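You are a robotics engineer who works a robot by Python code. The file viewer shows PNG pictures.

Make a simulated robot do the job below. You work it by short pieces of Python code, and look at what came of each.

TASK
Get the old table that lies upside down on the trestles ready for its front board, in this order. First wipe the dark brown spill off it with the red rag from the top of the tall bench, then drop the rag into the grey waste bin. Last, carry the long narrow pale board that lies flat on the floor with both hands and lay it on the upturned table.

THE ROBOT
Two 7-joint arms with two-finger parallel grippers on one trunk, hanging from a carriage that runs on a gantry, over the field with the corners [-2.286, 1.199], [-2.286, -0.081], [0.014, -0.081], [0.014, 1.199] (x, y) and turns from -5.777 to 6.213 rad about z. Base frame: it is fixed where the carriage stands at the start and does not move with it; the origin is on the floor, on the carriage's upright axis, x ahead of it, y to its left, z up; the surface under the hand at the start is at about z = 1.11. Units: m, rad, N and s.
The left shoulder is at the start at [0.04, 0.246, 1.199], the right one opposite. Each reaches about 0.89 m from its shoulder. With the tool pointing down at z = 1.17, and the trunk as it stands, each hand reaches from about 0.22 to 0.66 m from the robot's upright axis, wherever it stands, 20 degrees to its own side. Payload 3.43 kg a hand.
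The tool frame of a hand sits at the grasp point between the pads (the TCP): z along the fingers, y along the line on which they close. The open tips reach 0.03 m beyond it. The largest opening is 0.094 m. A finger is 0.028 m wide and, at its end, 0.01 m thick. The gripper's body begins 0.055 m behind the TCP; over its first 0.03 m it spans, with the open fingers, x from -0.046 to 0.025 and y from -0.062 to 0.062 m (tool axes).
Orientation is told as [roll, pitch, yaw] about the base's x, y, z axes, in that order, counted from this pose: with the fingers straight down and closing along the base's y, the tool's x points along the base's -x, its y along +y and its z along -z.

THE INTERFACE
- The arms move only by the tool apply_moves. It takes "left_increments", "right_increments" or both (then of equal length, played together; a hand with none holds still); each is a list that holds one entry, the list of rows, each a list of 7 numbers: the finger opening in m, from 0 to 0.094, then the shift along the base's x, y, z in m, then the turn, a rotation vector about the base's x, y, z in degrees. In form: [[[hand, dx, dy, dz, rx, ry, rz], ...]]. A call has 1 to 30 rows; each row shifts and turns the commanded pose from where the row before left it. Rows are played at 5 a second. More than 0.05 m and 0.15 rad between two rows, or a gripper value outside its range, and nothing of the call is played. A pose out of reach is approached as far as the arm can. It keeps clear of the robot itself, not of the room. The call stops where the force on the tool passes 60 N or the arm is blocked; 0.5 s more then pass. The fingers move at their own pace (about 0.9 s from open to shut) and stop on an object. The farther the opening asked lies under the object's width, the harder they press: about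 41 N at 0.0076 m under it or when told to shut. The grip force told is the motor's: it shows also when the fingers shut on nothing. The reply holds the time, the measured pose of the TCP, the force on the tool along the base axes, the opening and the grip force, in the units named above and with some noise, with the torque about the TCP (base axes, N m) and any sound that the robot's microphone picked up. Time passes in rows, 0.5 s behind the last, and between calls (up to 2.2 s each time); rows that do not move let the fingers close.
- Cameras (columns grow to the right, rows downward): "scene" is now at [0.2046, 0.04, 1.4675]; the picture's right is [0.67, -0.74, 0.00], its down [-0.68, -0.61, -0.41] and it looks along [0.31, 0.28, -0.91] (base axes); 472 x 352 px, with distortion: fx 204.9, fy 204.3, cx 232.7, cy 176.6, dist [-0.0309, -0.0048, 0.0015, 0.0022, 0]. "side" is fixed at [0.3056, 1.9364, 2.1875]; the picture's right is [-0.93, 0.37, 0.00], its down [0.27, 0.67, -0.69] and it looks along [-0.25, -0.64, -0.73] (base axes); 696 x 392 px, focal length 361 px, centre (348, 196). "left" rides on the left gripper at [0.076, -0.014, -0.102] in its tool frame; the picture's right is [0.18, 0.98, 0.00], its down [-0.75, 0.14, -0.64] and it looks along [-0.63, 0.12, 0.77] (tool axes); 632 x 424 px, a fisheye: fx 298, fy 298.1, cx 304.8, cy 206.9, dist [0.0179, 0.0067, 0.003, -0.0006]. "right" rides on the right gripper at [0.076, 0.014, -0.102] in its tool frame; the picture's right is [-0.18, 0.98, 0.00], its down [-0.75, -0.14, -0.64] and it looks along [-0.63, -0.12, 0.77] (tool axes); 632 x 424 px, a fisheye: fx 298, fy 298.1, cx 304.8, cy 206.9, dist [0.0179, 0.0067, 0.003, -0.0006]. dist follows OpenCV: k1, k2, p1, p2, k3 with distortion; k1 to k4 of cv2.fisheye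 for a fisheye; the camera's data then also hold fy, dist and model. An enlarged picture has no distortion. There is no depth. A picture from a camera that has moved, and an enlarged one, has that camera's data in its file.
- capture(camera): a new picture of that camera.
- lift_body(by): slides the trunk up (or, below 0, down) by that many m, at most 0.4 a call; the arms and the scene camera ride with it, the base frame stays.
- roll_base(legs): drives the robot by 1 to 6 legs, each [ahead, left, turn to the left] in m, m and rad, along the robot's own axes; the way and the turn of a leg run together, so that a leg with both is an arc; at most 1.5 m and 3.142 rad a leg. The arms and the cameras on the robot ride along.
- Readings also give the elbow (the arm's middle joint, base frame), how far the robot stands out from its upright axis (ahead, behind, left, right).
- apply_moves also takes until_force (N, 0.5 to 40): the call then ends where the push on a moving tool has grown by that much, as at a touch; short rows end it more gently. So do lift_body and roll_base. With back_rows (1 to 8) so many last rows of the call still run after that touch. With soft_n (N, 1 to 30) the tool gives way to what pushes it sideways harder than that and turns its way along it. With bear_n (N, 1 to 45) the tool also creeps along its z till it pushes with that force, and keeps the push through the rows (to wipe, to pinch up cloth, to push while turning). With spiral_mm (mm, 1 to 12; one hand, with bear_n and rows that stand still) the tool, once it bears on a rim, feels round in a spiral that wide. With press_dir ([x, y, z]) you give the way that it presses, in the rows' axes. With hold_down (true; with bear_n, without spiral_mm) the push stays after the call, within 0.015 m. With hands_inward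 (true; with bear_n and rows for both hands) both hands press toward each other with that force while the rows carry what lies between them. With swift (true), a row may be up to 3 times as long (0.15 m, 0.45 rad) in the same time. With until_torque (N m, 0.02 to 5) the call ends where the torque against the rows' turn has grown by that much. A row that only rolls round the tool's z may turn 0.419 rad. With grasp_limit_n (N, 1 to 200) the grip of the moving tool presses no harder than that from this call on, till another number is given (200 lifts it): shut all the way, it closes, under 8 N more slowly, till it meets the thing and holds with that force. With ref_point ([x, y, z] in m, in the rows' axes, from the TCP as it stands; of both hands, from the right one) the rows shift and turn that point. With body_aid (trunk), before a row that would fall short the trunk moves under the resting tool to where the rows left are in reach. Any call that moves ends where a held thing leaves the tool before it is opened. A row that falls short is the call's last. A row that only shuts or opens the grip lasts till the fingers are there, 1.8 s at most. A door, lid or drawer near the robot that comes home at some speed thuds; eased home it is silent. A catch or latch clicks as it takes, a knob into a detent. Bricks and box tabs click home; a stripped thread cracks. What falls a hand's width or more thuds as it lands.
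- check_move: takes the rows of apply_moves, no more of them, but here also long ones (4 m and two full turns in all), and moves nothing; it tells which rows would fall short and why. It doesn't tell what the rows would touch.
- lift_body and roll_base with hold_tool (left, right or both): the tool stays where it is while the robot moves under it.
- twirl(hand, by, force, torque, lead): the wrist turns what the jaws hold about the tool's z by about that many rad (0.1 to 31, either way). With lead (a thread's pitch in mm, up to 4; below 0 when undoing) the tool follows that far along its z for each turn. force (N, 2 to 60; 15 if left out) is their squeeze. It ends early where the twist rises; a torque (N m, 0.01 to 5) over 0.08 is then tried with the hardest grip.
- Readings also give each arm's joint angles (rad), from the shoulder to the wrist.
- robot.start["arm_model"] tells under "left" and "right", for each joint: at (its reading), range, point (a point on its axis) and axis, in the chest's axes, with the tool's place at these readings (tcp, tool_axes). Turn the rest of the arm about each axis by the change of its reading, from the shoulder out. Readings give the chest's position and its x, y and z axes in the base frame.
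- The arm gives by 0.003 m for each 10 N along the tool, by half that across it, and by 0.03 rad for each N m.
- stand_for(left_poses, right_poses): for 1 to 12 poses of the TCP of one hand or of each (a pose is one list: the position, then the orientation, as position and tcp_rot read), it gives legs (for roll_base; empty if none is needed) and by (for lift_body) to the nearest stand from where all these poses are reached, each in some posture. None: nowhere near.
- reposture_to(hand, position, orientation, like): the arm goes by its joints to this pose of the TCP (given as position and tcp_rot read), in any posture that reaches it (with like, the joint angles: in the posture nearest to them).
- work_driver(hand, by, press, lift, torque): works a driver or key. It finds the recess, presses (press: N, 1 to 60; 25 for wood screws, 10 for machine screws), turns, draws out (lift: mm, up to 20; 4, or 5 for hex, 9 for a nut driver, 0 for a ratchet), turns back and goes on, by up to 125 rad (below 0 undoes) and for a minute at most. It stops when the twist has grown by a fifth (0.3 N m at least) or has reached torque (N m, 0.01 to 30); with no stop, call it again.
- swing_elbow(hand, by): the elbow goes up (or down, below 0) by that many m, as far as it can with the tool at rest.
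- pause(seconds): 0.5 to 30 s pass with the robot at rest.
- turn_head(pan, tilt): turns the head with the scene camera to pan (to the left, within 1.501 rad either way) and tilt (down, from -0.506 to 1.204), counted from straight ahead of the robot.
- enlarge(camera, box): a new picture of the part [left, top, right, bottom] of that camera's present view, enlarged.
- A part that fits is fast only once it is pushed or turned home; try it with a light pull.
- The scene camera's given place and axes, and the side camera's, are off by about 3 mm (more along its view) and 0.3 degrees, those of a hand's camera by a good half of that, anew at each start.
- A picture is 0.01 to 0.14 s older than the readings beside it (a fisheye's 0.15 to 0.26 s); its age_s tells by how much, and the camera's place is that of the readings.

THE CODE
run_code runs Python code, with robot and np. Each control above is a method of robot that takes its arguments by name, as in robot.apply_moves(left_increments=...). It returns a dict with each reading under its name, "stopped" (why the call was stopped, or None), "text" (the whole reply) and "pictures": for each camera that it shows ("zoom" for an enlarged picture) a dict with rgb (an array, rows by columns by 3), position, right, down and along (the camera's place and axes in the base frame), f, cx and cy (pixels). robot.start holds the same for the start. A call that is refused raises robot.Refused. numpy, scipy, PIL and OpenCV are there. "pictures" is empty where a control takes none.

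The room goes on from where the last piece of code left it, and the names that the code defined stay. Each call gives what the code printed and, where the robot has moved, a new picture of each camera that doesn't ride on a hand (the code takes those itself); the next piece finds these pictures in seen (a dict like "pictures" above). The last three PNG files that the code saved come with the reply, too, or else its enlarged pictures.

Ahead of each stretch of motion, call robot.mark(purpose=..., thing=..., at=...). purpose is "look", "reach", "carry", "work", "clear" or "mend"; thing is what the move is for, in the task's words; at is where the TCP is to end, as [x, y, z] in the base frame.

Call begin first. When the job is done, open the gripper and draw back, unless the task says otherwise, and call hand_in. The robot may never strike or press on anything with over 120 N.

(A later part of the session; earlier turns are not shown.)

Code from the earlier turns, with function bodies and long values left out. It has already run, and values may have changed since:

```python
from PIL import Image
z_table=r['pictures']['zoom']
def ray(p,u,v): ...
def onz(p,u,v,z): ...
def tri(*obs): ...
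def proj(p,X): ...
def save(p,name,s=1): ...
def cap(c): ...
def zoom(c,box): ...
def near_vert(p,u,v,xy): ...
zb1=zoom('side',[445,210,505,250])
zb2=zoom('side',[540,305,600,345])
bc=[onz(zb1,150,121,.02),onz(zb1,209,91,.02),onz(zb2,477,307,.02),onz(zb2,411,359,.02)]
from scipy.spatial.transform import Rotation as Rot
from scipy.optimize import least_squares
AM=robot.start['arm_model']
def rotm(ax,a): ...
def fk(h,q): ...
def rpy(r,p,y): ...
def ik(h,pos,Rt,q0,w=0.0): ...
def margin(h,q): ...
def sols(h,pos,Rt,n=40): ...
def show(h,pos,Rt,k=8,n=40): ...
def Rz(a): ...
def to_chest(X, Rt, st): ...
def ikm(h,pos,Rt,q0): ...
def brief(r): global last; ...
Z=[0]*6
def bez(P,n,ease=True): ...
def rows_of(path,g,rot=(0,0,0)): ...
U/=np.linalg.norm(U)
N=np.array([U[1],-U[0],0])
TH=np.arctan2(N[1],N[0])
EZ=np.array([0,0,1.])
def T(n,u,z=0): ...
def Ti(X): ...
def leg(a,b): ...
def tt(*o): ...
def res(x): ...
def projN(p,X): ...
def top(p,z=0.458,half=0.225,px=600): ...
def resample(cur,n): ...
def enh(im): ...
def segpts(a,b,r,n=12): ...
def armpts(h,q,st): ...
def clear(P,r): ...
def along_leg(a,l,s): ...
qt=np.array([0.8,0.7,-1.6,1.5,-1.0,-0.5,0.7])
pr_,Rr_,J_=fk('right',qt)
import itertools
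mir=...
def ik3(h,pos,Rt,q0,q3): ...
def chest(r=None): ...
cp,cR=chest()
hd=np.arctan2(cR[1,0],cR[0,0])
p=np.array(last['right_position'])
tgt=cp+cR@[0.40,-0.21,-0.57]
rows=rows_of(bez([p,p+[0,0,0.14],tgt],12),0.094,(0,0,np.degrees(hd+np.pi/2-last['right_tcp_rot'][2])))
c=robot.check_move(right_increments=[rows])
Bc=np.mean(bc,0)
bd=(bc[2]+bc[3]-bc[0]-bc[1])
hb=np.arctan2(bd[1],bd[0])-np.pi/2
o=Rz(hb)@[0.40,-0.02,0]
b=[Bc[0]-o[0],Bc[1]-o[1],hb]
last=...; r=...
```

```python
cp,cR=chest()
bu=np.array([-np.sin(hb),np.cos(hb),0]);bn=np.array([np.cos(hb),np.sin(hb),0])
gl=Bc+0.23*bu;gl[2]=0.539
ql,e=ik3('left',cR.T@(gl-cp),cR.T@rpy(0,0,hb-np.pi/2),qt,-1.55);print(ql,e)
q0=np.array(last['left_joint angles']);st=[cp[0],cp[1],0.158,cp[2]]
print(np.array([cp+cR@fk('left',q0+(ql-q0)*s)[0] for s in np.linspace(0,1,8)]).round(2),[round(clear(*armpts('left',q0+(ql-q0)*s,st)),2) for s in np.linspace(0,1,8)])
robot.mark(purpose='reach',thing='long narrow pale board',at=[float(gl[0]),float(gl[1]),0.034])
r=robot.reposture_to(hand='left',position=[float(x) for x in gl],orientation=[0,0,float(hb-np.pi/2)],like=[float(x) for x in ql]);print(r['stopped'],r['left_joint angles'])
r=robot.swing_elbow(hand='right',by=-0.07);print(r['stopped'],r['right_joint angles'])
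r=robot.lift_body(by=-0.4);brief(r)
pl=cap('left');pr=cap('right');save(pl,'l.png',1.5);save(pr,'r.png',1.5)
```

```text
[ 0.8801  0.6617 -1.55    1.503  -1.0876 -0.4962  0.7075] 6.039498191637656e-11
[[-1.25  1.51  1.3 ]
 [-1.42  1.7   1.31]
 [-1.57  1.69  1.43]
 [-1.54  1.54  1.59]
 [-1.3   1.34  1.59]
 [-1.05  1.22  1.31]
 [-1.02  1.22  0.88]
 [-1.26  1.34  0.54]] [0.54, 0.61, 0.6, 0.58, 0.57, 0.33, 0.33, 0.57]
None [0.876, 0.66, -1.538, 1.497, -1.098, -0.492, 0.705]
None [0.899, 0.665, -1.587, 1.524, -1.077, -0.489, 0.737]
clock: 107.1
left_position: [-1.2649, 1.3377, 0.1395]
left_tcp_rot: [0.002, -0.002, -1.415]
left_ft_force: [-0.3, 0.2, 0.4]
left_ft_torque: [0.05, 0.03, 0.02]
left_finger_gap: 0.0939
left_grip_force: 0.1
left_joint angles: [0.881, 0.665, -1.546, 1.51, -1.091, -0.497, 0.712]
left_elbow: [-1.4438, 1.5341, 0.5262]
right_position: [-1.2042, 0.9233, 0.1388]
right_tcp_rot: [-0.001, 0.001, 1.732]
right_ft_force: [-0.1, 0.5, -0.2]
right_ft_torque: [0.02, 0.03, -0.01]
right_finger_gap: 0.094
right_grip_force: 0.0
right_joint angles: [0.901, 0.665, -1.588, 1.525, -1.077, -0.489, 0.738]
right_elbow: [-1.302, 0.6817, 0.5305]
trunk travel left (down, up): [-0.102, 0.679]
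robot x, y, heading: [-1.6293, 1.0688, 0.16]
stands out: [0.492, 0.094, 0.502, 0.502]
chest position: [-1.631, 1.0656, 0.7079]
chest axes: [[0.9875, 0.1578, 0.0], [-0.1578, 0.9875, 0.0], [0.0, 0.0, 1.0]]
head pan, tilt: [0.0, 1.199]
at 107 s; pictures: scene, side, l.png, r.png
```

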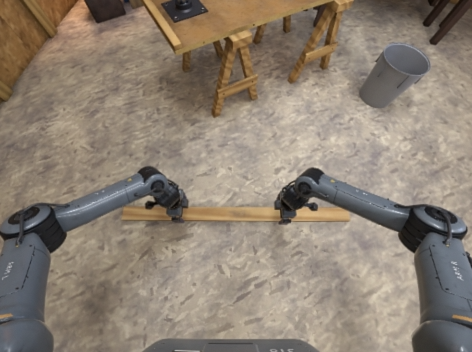

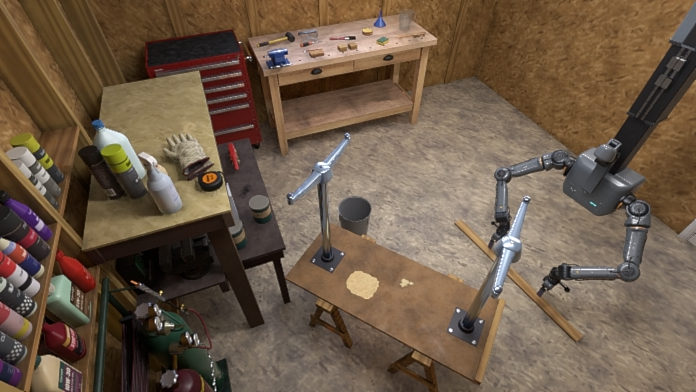

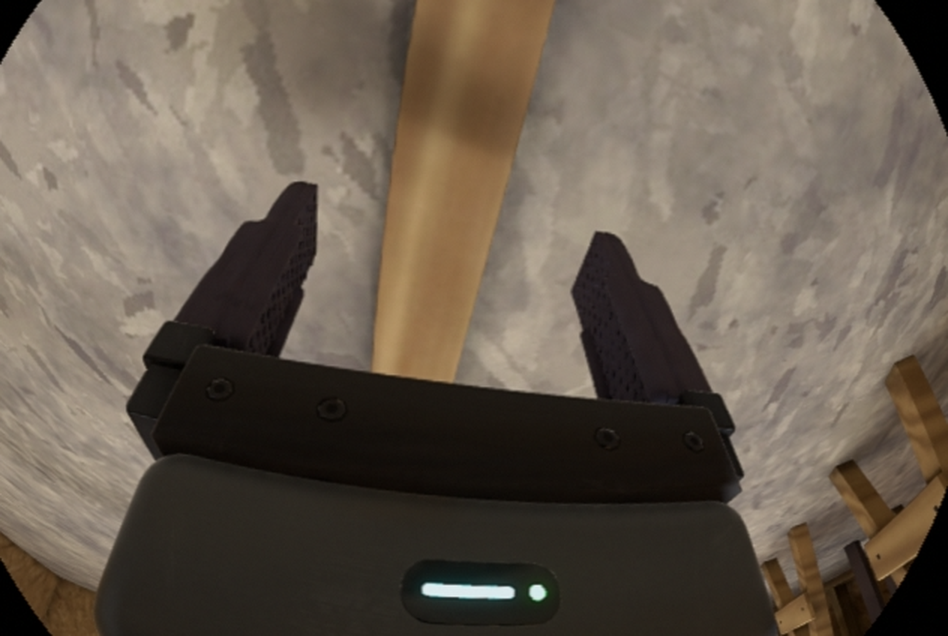

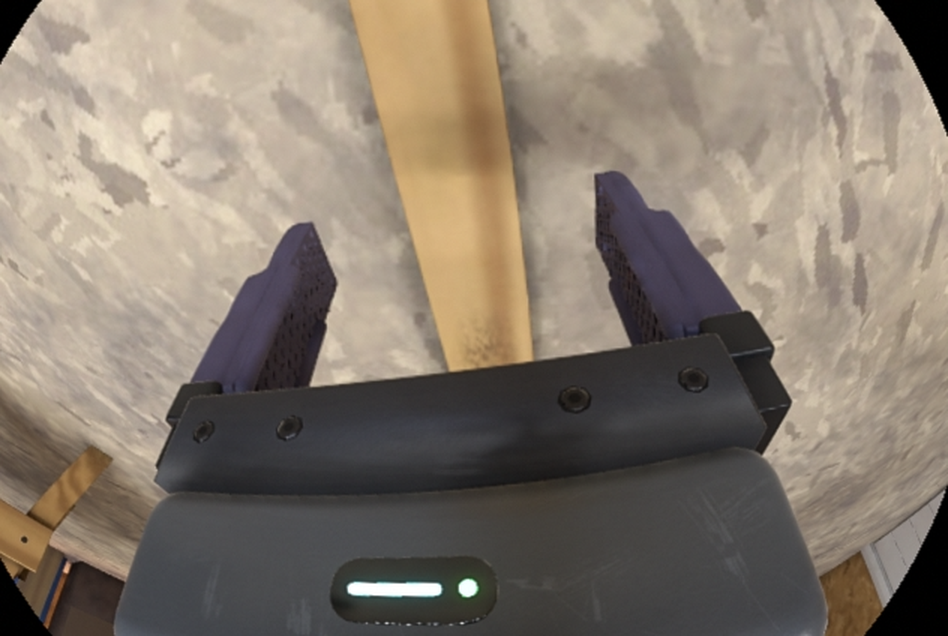

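```python
def Bi(X): X=np.array(X)-[Bc[0],Bc[1],0];return np.array([X@bn,X@bu,X[2]])
for h,p,E in(('left',pl,[(414,5),(392,160),(373,365),(553,5),(514,160),(456,375)]),('right',pr,[(351,5),(393,160),(447,365),(488,5),(512,160),(533,355)])):
    print(h,Bi(last[h+'_position']),np.array([Bi(onz(p,u/1.5,v/1.5,0.018)) for u,v in E]).round(4).tolist())
b1=zoom('scene',[110,190,170,235]);b2=zoom('scene',[305,190,365,235])
Image.fromarray(np.hstack([b1['rgb'],b2['rgb']])).save('b.png')
```

```text
left [0.     0.2296 0.1395] [[-0.0335, 0.2972, 0.018], [-0.0329, 0.2164, 0.018], [-0.0315, 0.0579, 0.018], [0.0292, 0.3106, 0.018], [0.0301, 0.2281, 0.018], [0.0307, 0.0589, 0.018]]
right [-0.0041 -0.1892  0.1388] [[0.0305, -0.2736, 0.018], [0.0297, -0.1906, 0.018], [0.0314, -0.0334, 0.018], [-0.0315, -0.2602, 0.018], [-0.0318, -0.1793, 0.018], [-0.0314, -0.0322, 0.018]]
at 107 s; pictures: b.png
```

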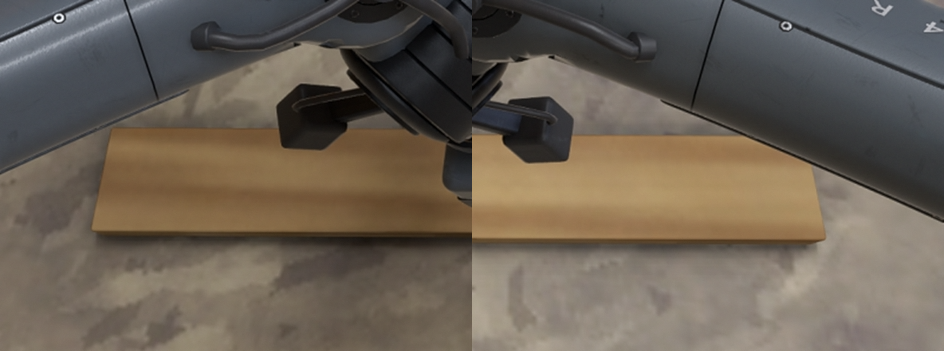

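```python
e_l=tri((b1,92,230),(zb2,477,307));e_r=tri((b2,825-472,240),(zb1,209,91));print(Bi(e_l[0]),e_l[1],Bi(e_r[0]),e_r[1])
print(Bi(onz(b1,92,230,.018)),Bi(onz(b2,825-472,240,.018)))
B0=np.array([Bc[0],Bc[1],0])
tl=B0-0.0013*bn+0.23*bu+0.0335*EZ;tr=B0-0.001*bn-0.19*bu+0.0335*EZ
pL,pR=np.array(last['left_position']),np.array(last['right_position'])
rl=rows_of(bez([pL,tl+[0,0,0.02],tl],7),0.088);rr=rows_of(bez([pR,tr+[0,0,0.02],tr],7),0.088,(0,0,np.degrees(hb+np.pi/2-last['right_tcp_rot'][2])))
r=robot.apply_moves(left_increments=[rl],right_increments=[rr]);last=r
print(r['stopped'],Bi(r['left_position']),Bi(r['right_position']),r['left_ft_force'],r['right_ft_force'])
if not r['stopped'] and max(abs(r['left_ft_force'][2]),abs(r['right_ft_force'][2]))<5 and max(r['left_position'][2],r['right_position'][2])<0.036:
    r=robot.apply_moves(left_increments=[[[0.045]+Z]*3],right_increments=[[[0.045]+Z]*3]);brief(r)
pl=cap('left');pr=cap('right');Image.fromarray(np.hstack([pl['rgb'],pr['rgb']])).save('lr.png')
```

```text
[-0.0323  0.5361  0.022 ] [0.0028, 0.0028] [-0.0342 -0.5333  0.0139] [0.0029, 0.0029]
[-0.0329  0.5411  0.018 ] [-0.0349 -0.5276  0.018 ]
None [-0.0019  0.2308  0.0329] [-0.0014 -0.1909  0.0337] [0.8, 0.1, 0.1] [-0.5, 0.7, -1.5]
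clock: 110.2
left_position: [-1.2665, 1.3388, 0.0332]
left_tcp_rot: [0.002, -0.002, -1.415]
left_ft_force: [1.6, -0.4, -0.7]
left_mean force: [0.73, -0.4, -0.02]
left_ft_torque: [0.0, 0.18, 0.05]
left_finger_gap: 0.0641
left_grip_force: 41.1
left_joint angles: [0.757, 0.497, -1.611, 1.122, -0.827, -0.424, 0.469]
left_elbow: [-1.4427, 1.483, 0.4843]
right_position: [-1.2006, 0.9225, 0.0337]
right_tcp_rot: [0.002, -0.001, 1.725]
right_ft_force: [-1.7, 2.2, -0.2]
right_mean force: [-0.38, 0.84, 0.28]
right_ft_torque: [-0.21, -0.09, 0.03]
right_finger_gap: 0.0639
right_grip_force: 41.3
right_joint angles: [0.777, 0.492, -1.644, 1.122, -0.827, -0.408, 0.501]
right_elbow: [-1.3174, 0.7321, 0.4835]
left joints allow a turn about the tool's z of: [4.014, -5.061]
right joints allow a turn about the tool's z of: [5.061, -4.014]
trunk travel left (down, up): [-0.102, 0.679]
robot x, y, heading: [-1.6293, 1.0688, 0.16]
stands out: [0.477, 0.094, 0.452, 0.451]
chest position: [-1.631, 1.0658, 0.7081]
chest axes: [[0.9875, 0.1578, 0.0], [-0.1578, 0.9875, 0.0002], [0.0, -0.0002, 1.0]]
head pan, tilt: [0.0, 1.199]
at 110 s; pictures: scene, side, lr.png
```

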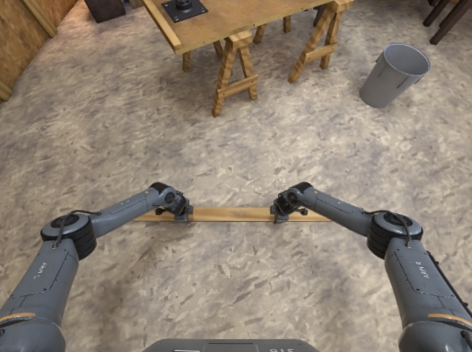

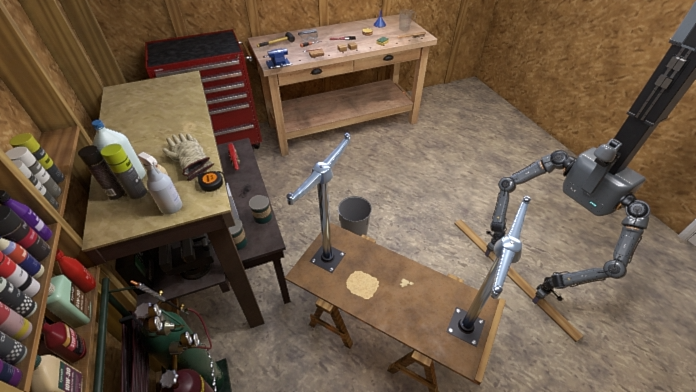

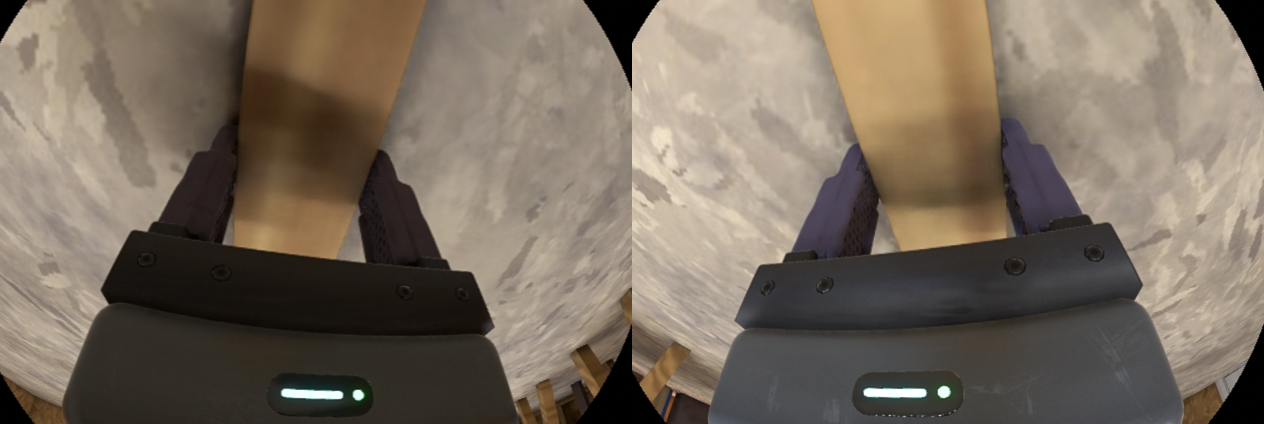

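```python
G=0.045
robot.mark(purpose='carry',thing='long narrow pale board',at=[float(x) for x in T(-0.145,-0.23,0.497)])
rows=rows_of(bez([[0,0,0],[0,0,0.13]],8),G)
r=robot.apply_moves(left_increments=[rows],right_increments=[rows]);last=r
print(r['stopped'],r['left_ft_force'],r['right_ft_force'],r['left_finger_gap'],r['right_finger_gap'])
if not r['stopped'] and min(r['left_finger_gap'],r['right_finger_gap'])>0.06:
    r=robot.lift_body(by=0.4);brief(r)
pl=cap('left');pr=cap('right');Image.fromarray(np.hstack([pl['rgb'],pr['rgb']])).save('lr.png')
```

```text
None [0.4, -2.5, -3.7] [-1.0, 4.0, -2.9] 0.0641 0.0639
clock: 117.7
left_position: [-1.2679, 1.3386, 0.5625]
left_tcp_rot: [0.002, -0.003, -1.415]
left_ft_force: [0.4, -1.9, -2.3]
left_ft_torque: [0.08, 0.02, 0.1]
left_finger_gap: 0.0641
left_grip_force: 41.4
left_joint angles: [0.902, 0.695, -1.525, 1.581, -1.15, -0.499, 0.764]
left_elbow: [-1.4423, 1.5412, 0.9382]
right_position: [-1.2011, 0.9226, 0.5621]
right_tcp_rot: [0.003, -0.002, 1.727]
right_ft_force: [-0.9, 2.1, -3.0]
right_ft_torque: [-0.08, 0.0, 0.07]
right_finger_gap: 0.0639
right_grip_force: 40.9
right_joint angles: [0.929, 0.688, -1.56, 1.583, -1.145, -0.485, 0.787]
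right_elbow: [-1.3003, 0.6766, 0.9424]
trunk travel left (down, up): [-0.502, 0.279]
robot x, y, heading: [-1.6293, 1.0688, 0.16]
stands out: [0.493, 0.094, 0.511, 0.508]
chest position: [-1.6325, 1.0664, 1.1083]
chest axes: [[0.9875, 0.1578, -0.0003], [-0.1578, 0.9875, 0.0], [0.0003, 0.0001, 1.0]]
head pan, tilt: [0.0, 1.199]
at 118 s; pictures: scene, side, lr.png
```

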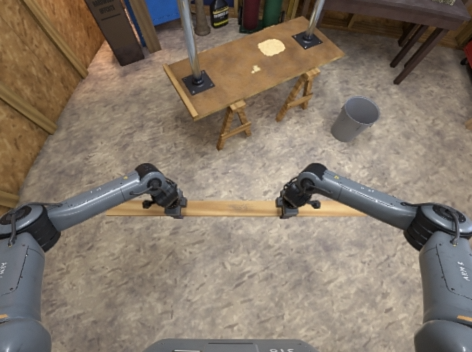

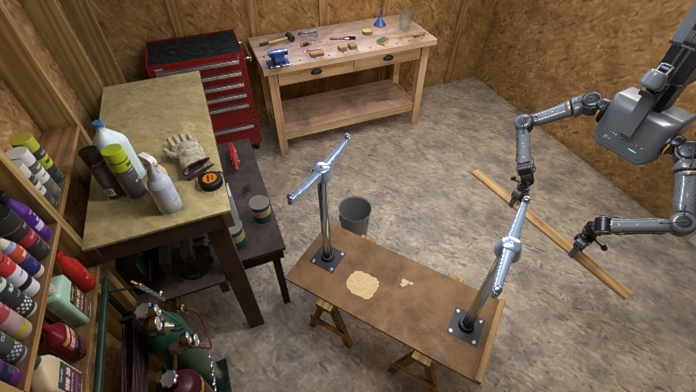

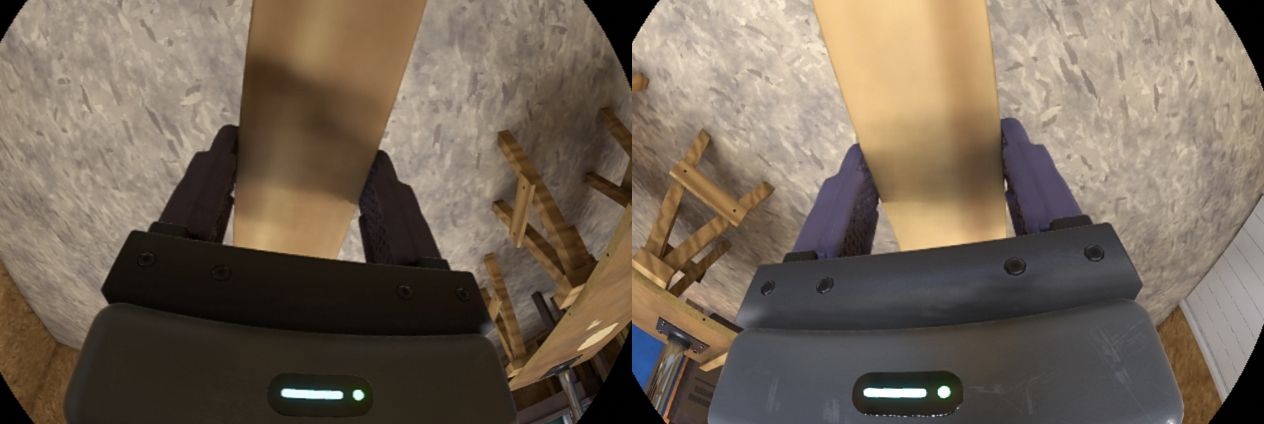

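```python
cp,cR=chest();hd=np.arctan2(cR[1,0],cR[0,0])
pL,pR=np.array(last['left_position']),np.array(last['right_position'])
bdir=(pL-pR)/np.linalg.norm(pL-pR);ang=np.arctan2(bdir[1],bdir[0])-np.pi/2
bcen=pL-0.229*bdir;loc=Rz(hd).T@(bcen-cp);locd=Rz(hd).T@bdir
h2=hd+TH-ang;o=Rz(h2)@loc;tg=T(-0.143,-0.044);b=[tg[0]-o[0],tg[1]-o[1],h2];a=[cp[0],cp[1],hd]
print(loc,b,Ti([b[0],b[1],0]))
def chk(way):
    out=[]
    for s0,s1 in zip(way[:-1],way[1:]):
        l=leg(s0,s1)
        for s in np.linspace(0,1,25):
            st=[*along_leg(s0,l,s),cp[2]]
            P=np.array([Rz(st[2])@(loc+t*locd)+[st[0],st[1],st[3]] for t in np.linspace(-.54,.54,40)])
            out.append([clear(*armpts(h,last[h+'_joint angles'],st)) for h in('left','right')]+[clear(P,np.full(40,0.035))])
    return np.array(out)
o1=chk([a,b]);print(o1.min(0),o1[-1],leg(a,b))
```

```text
[ 0.4032 -0.0177 -0.546 ] [np.float64(-0.6728454122173262), np.float64(0.7735543297494589), np.float64(0.6716912748933204)] [-0.5461 -0.026   0.    ]
[0.1117 0.0862 0.0789] [0.1117 0.0862 0.0789] [0.768480966182235, -0.6622116846547914, 0.5132334951975287]
at 118 s; pictures: none, as the robot has not moved
```

```python
r=robot.roll_base(legs=[leg(a,b)]);brief(r)
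print(Ti(r['left_position']),Ti(r['right_position']))
f1=zoom('side',[440,265,530,335]);save(f1,'f1.png')
sc=cap('scene');save(sc,'s.png',2)
pl=cap('left');pr=cap('right');Image.fromarray(np.hstack([pl['rgb'],pr['rgb']])).save('lr.png')
```

```text
clock: 123.1
left_position: [-0.4831, 1.1944, 0.5625]
left_tcp_rot: [0.001, -0.002, -0.895]
left_ft_force: [0.4, -0.9, -3.5]
left_ft_torque: [-0.2, -0.08, 0.0]
left_finger_gap: 0.0641
left_grip_force: 41.0
left_joint angles: [0.904, 0.695, -1.525, 1.583, -1.152, -0.499, 0.764]
left_elbow: [-0.7343, 1.2836, 0.9368]
right_position: [-0.2195, 0.8646, 0.5638]
right_tcp_rot: [0.003, -0.001, 2.244]
right_ft_force: [-0.3, 0.6, -2.9]
right_ft_torque: [0.18, 0.07, 0.09]
right_finger_gap: 0.0639
right_grip_force: 40.5
right_joint angles: [0.929, 0.688, -1.559, 1.585, -1.147, -0.485, 0.789]
right_elbow: [-0.1848, 0.6006, 0.9401]
trunk travel left (down, up): [-0.502, 0.279]
robot x, y, heading: [-0.6649, 0.7762, 0.672]
stands out: [0.493, 0.094, 0.511, 0.508]
chest position: [-0.665, 0.776, 1.1095]
chest axes: [[0.7798, 0.626, -0.0006], [-0.626, 0.7798, 0.0003], [0.0007, 0.0002, 1.0]]
head pan, tilt: [0.0, 1.199]
[-0.1356  0.1851  0.5625] [-0.1348 -0.2371  0.5638]
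at 123 s; pictures: scene, side, f1.png, s.png, lr.png
```

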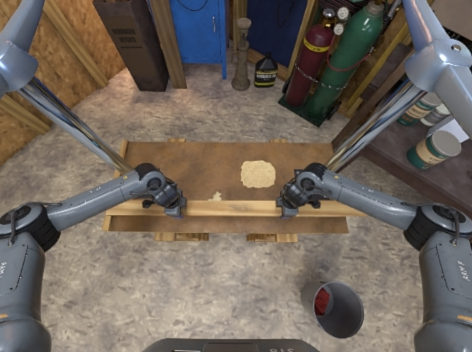

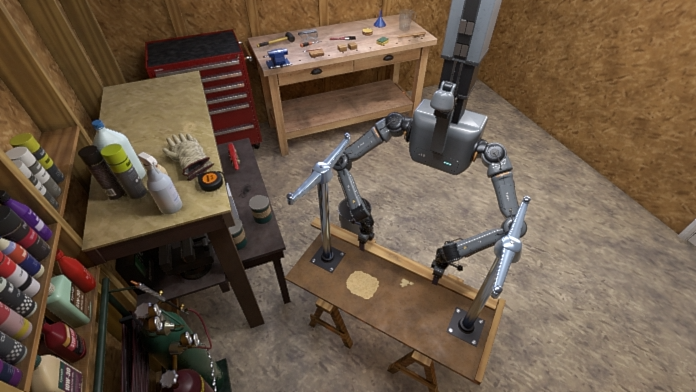

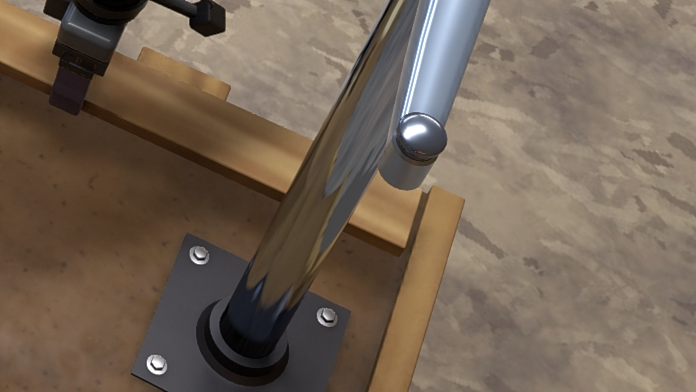

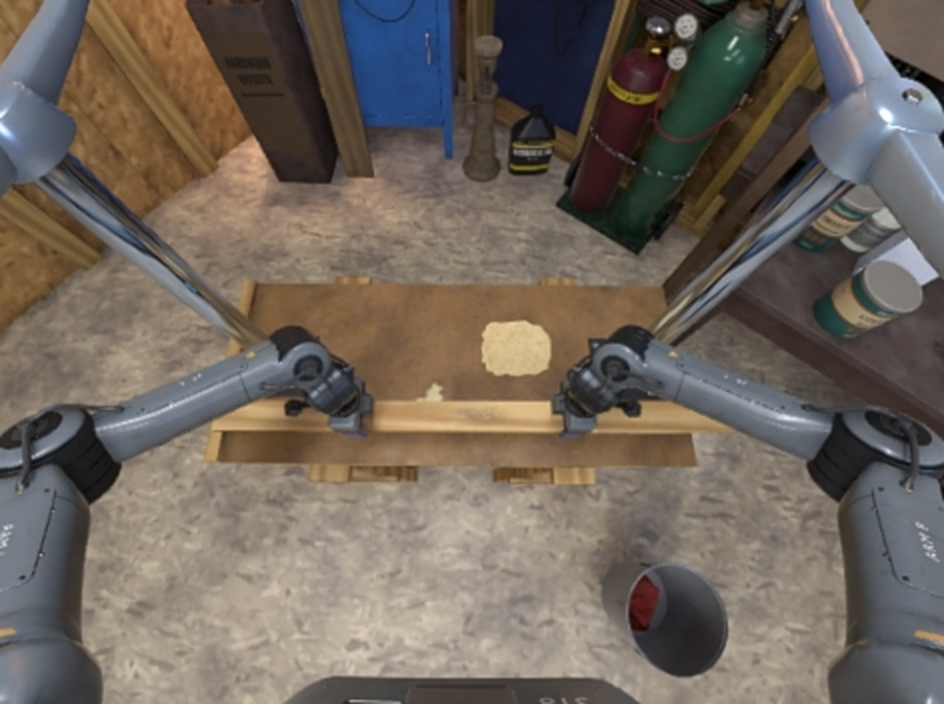

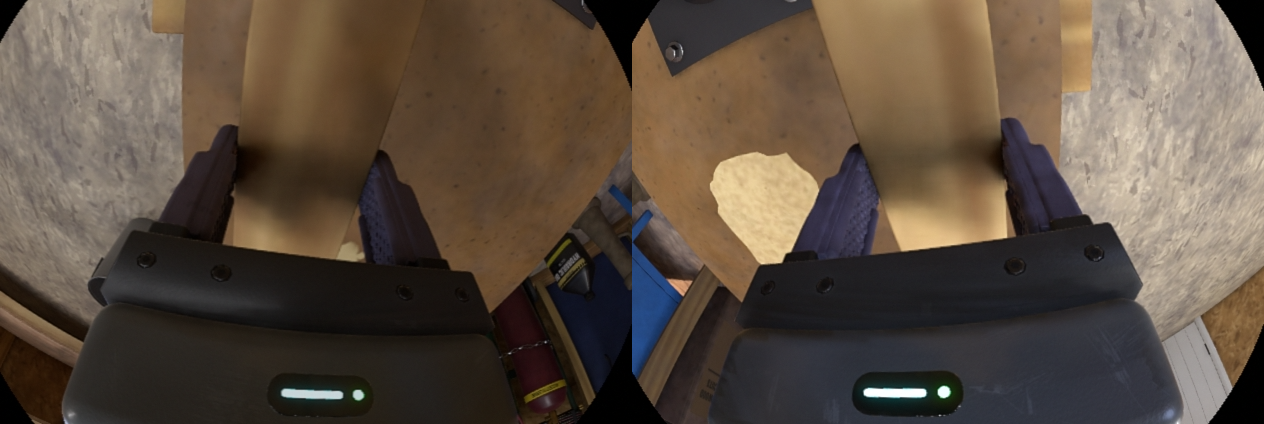

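```python
zbt=0.5625-0.033+0.018
print('board end',Ti(onz(f1,405,248,zbt)),Ti(onz(f1,421,194,zbt)),'rail',Ti(onz(f1,434,186,0.482)),Ti(onz(f1,371,388,0.482)),'plate',Ti(onz(f1,350,311,0.468)))
f2=zoom('scene',[90,190,150,240]);save(f2,'f2.png',2)
```

```text
board end [-0.1069  0.4895  0.5475] [-0.1647  0.4888  0.5475] rail [-0.2229  0.5057  0.482 ] [-0.0067  0.5053  0.482 ] plate [-0.0741  0.4729  0.468 ]
at 123 s; pictures: f2.png
```

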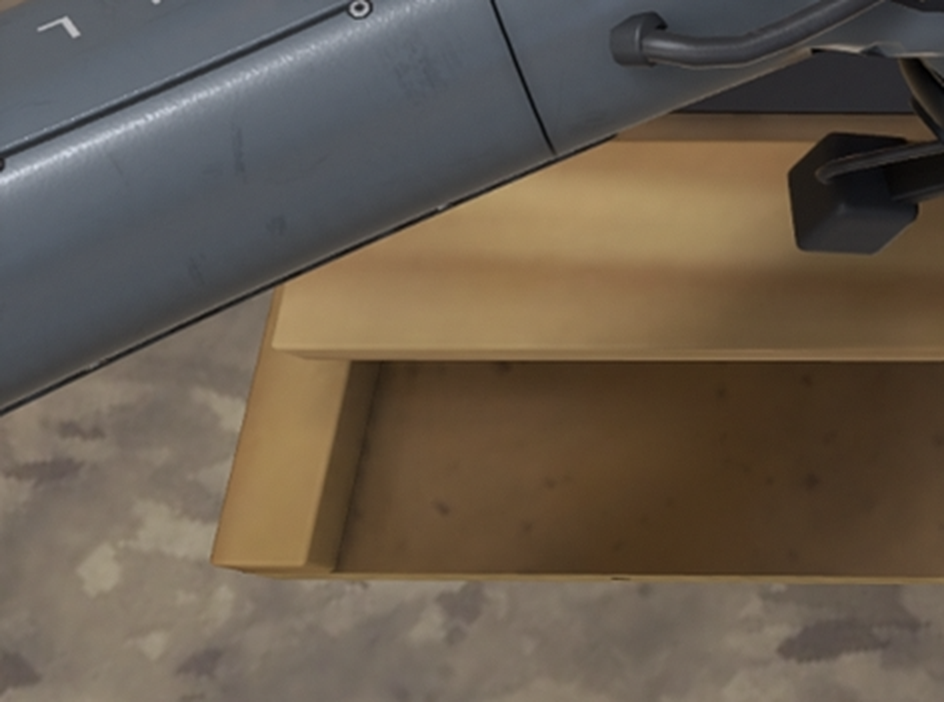

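```python
e=Ti(onz(f2,272/2,347/2,zbt));ra=Ti(onz(f2,306/2,565/2,0.482));print(e,ra)
gap=min(ra[1]-e[1],0.016);du=gap-0.011
d=-0.008*N+du*U
rows=rows_of(bez([[0,0,0],d-0.025*EZ,d-0.055*EZ],6),G)
r=robot.apply_moves(left_increments=[rows],right_increments=[rows]);last=r
print(r['stopped'],r['left_ft_force'],r['right_ft_force'],Ti(r['left_position']),Ti(r['right_position']))
if not r['stopped'] and max(r['left_ft_force'][2],r['right_ft_force'][2])<0:
    rows=[[G,0,0,-0.002,0,0,0]]*11
    r=robot.apply_moves(left_increments=[rows],right_increments=[rows],until_force=4);brief(r)
f1=zoom('side',[440,265,530,335]);save(f1,'f1.png')
f2=zoom('scene',[90,190,150,240]);save(f2,'f2.png',1.5)
f3=zoom('side',[300,210,400,280]);save(f3,'f3.png')
```

```text
[-0.1693  0.4947  0.5475] [-0.2248  0.5098  0.482 ]
None [-0.2, 0.2, -3.2] [0.3, -0.2, -3.8] [-0.1425  0.1888  0.5086] [-0.1419 -0.2339  0.5088]
clock: 126.7
left_position: [-0.4903, 1.1926, 0.4966]
left_tcp_rot: [0.003, -0.004, -0.897]
left_ft_force: [1.5, -0.7, -2.9]
left_ft_torque: [0.01, 0.24, 0.09]
left_finger_gap: 0.0641
left_grip_force: 40.7
left_joint angles: [0.815, 0.635, -1.567, 1.407, -0.976, -0.497, 0.611]
left_elbow: [-0.732, 1.2632, 0.9099]
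right_position: [-0.2276, 0.8635, 0.4964]
right_tcp_rot: [0.003, -0.001, 2.244]
right_ft_force: [-0.1, -1.2, -4.0]
right_ft_torque: [-0.05, -0.32, 0.1]
right_finger_gap: 0.0639
right_grip_force: 41.3
right_joint angles: [0.838, 0.609, -1.602, 1.403, -0.977, -0.49, 0.653]
right_elbow: [-0.2023, 0.6136, 0.9091]
left joints allow a turn about the tool's z of: [4.189, -5.411]
right joints allow a turn about the tool's z of: [5.411, -4.189]
trunk travel left (down, up): [-0.502, 0.279]
robot x, y, heading: [-0.6646, 0.7762, 0.672]
stands out: [0.48, 0.094, 0.493, 0.486]
chest position: [-0.6624, 0.777, 1.1093]
chest axes: [[0.7798, 0.626, -0.0002], [-0.626, 0.7798, 0.0], [0.0002, 0.0001, 1.0]]
head pan, tilt: [0.0, 1.199]
stopped in row 8 (right hand): the force on the tool changed by as much as was asked; the commanded pose now lies on the row's line, as far along as the tool got
at 127 s; pictures: scene, side, f1.png, f2.png, f3.png
```

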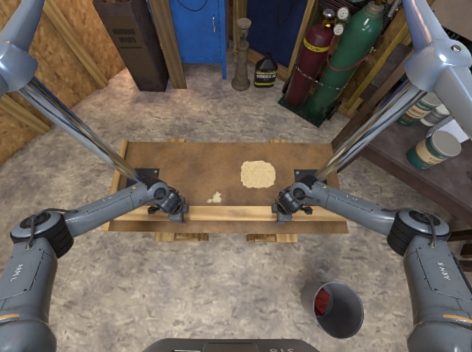

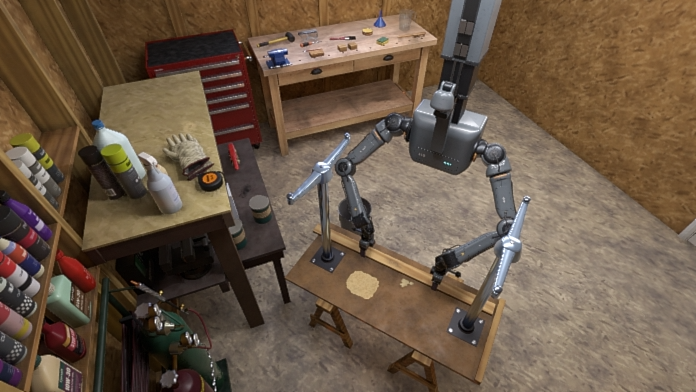

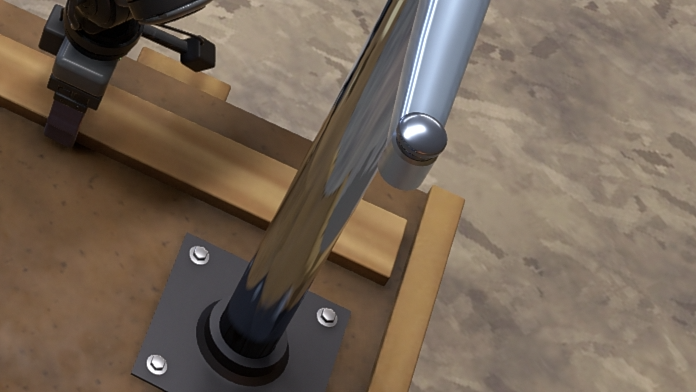

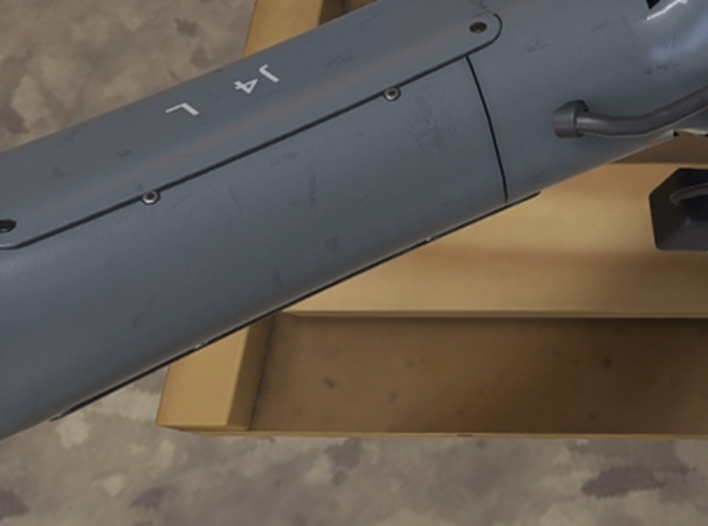

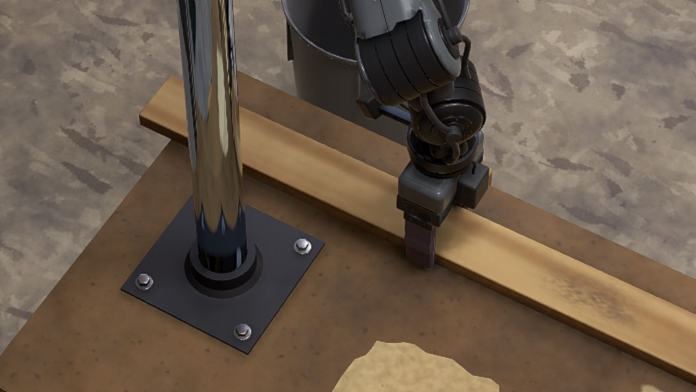

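```python
rows=[[G,0,0,-0.0013,0,0,0]]
r=robot.apply_moves(left_increments=[rows],right_increments=[rows]);print(r['stopped'],r['left_ft_force'],r['right_ft_force'],r['left_position'],r['right_position']);last=r
if r['left_ft_force'][2]+r['right_ft_force'][2]>-3.5:
    robot.mark(purpose='clear',thing='long narrow pale board',at=[float(x) for x in np.array(r['right_position'])+[0,0,0.11]])
    rows=[[0.092]+Z]+rows_of(bez([[0,0,0],[0,0,0.11]],6),0.092)
    r=robot.apply_moves(left_increments=[rows],right_increments=[rows]);brief(r)
save(zoom('side',[290,200,530,392]),'f1.png')
```

```text
None [-1.0, -1.0, 1.6] [0.5, -0.6, 1.5] [-0.4902, 1.1926, 0.4966] [-0.2275, 0.8635, 0.4964]
clock: 129.9
left_position: [-0.4906, 1.1925, 0.6056]
left_tcp_rot: [0.003, -0.004, -0.897]
left_ft_force: [-0.2, 0.0, -0.1]
left_ft_torque: [-0.01, 0.01, 0.0]
left_finger_gap: 0.0916
left_grip_force: 0.0
left_joint angles: [0.925, 0.756, -1.461, 1.723, -1.274, -0.503, 0.862]
left_elbow: [-0.7502, 1.2926, 0.9525]
right_position: [-0.2277, 0.8631, 0.6051]
right_tcp_rot: [0.003, -0.001, 2.244]
right_ft_force: [-0.7, -0.6, 0.3]
right_ft_torque: [0.01, 0.01, -0.02]
right_finger_gap: 0.0918
right_grip_force: 0.1
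right_joint angles: [0.951, 0.728, -1.496, 1.719, -1.274, -0.496, 0.901]
right_elbow: [-0.1787, 0.5957, 0.9515]
left joints allow a turn about the tool's z of: [4.189, -2.094]
right joints allow a turn about the tool's z of: [2.094, -4.189]
trunk travel left (down, up): [-0.502, 0.279]
robot x, y, heading: [-0.6646, 0.7762, 0.672]
stands out: [0.49, 0.094, 0.529, 0.52]
chest position: [-0.6622, 0.7771, 1.1093]
chest axes: [[0.7798, 0.626, 0.0], [-0.626, 0.7798, 0.0], [0.0, 0.0, 1.0]]
head pan, tilt: [0.0, 1.199]
at 130 s; pictures: scene, side, f1.png
```

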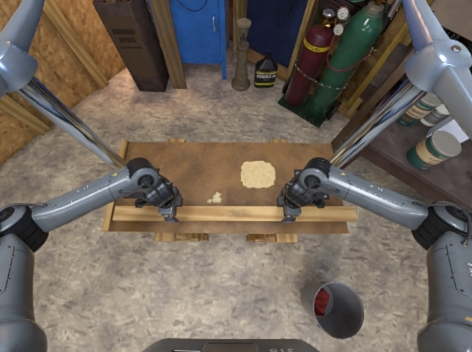

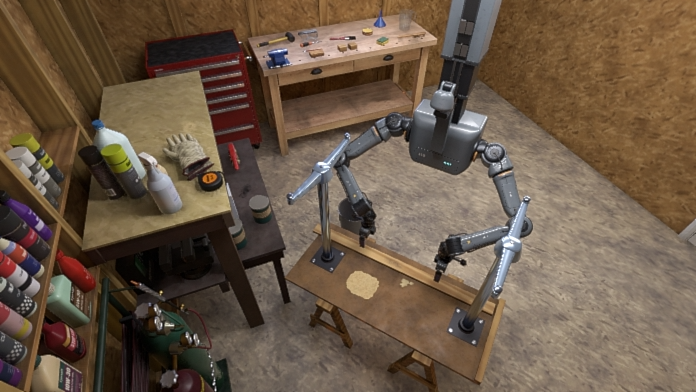

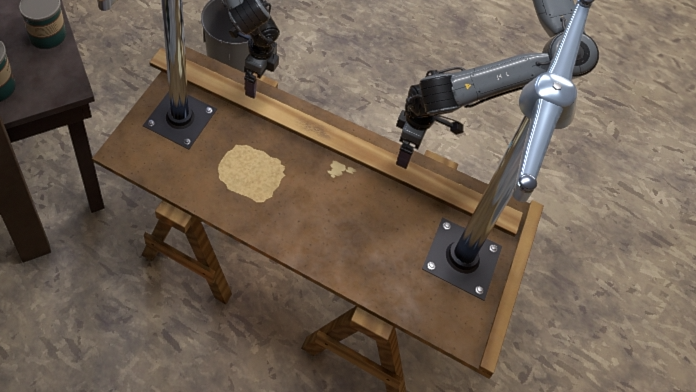

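```python
robot.mark(purpose='clear',thing='upturned table',at=[float(x) for x in np.array(last['right_position'])-0.22*N])
r=robot.roll_base(legs=[[-0.22,0,0]]);last=r;print(r['stopped'],Ti(r['left_position']),Ti(r['right_position']))
g1=zoom('side',[270,180,530,392]);Image.fromarray(np.vstack([z_table['rgb'],g1['rgb']])).save('g1.png')
save(zoom('scene',[180,100,300,190]),'g2.png',1.7)
save(zoom('scene',[280,215,370,295]),'g3.png',1.2)
```

```text
None [-0.3602  0.1874  0.6041] [-0.3591 -0.2342  0.6057]
at 132 s; pictures: scene, side, g1.png, g2.png, g3.png
```

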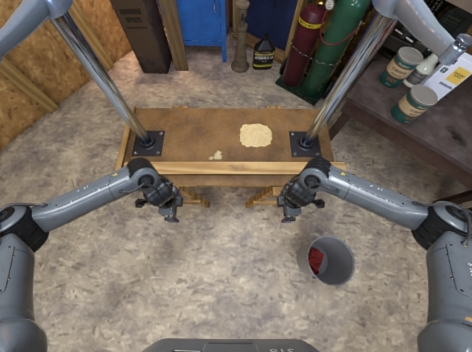

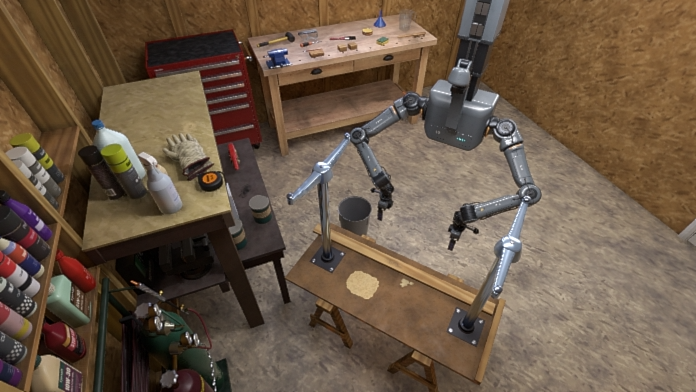

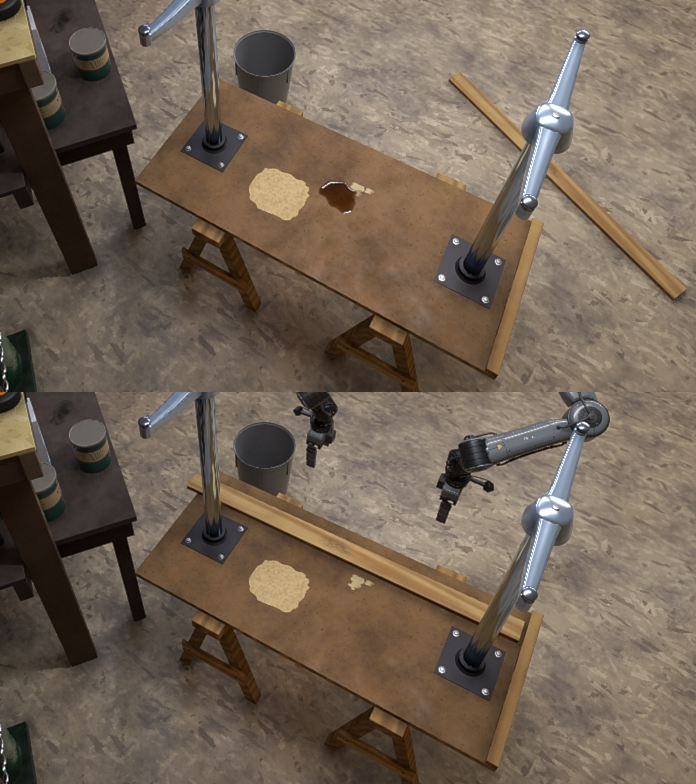

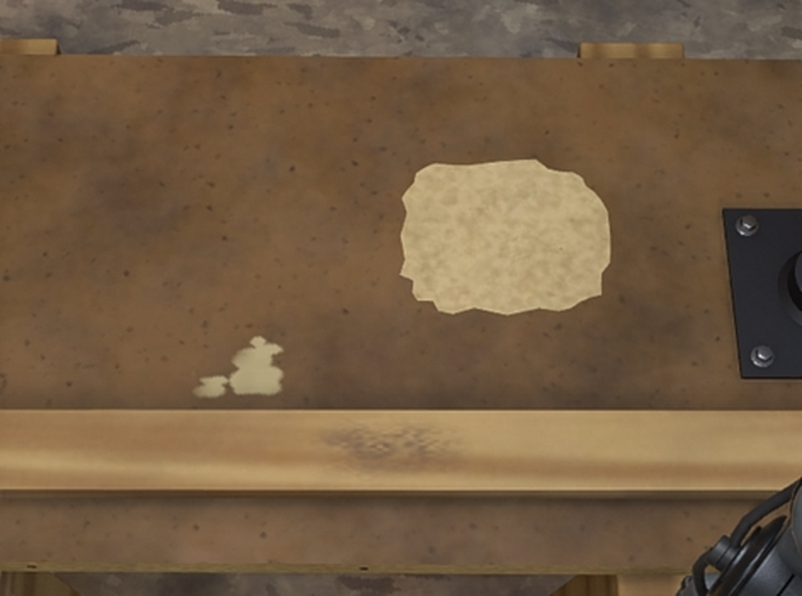

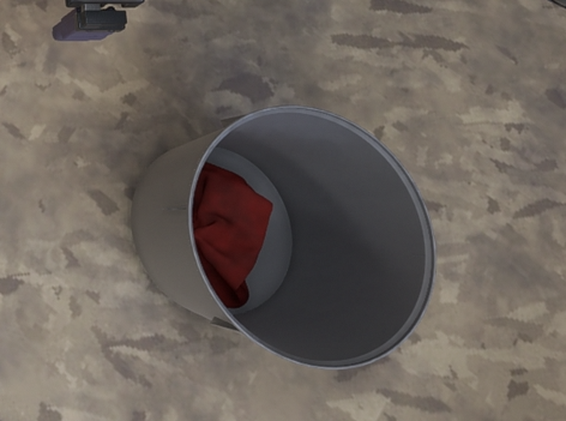

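Request:
hand_in()

```text
Handed in.
```

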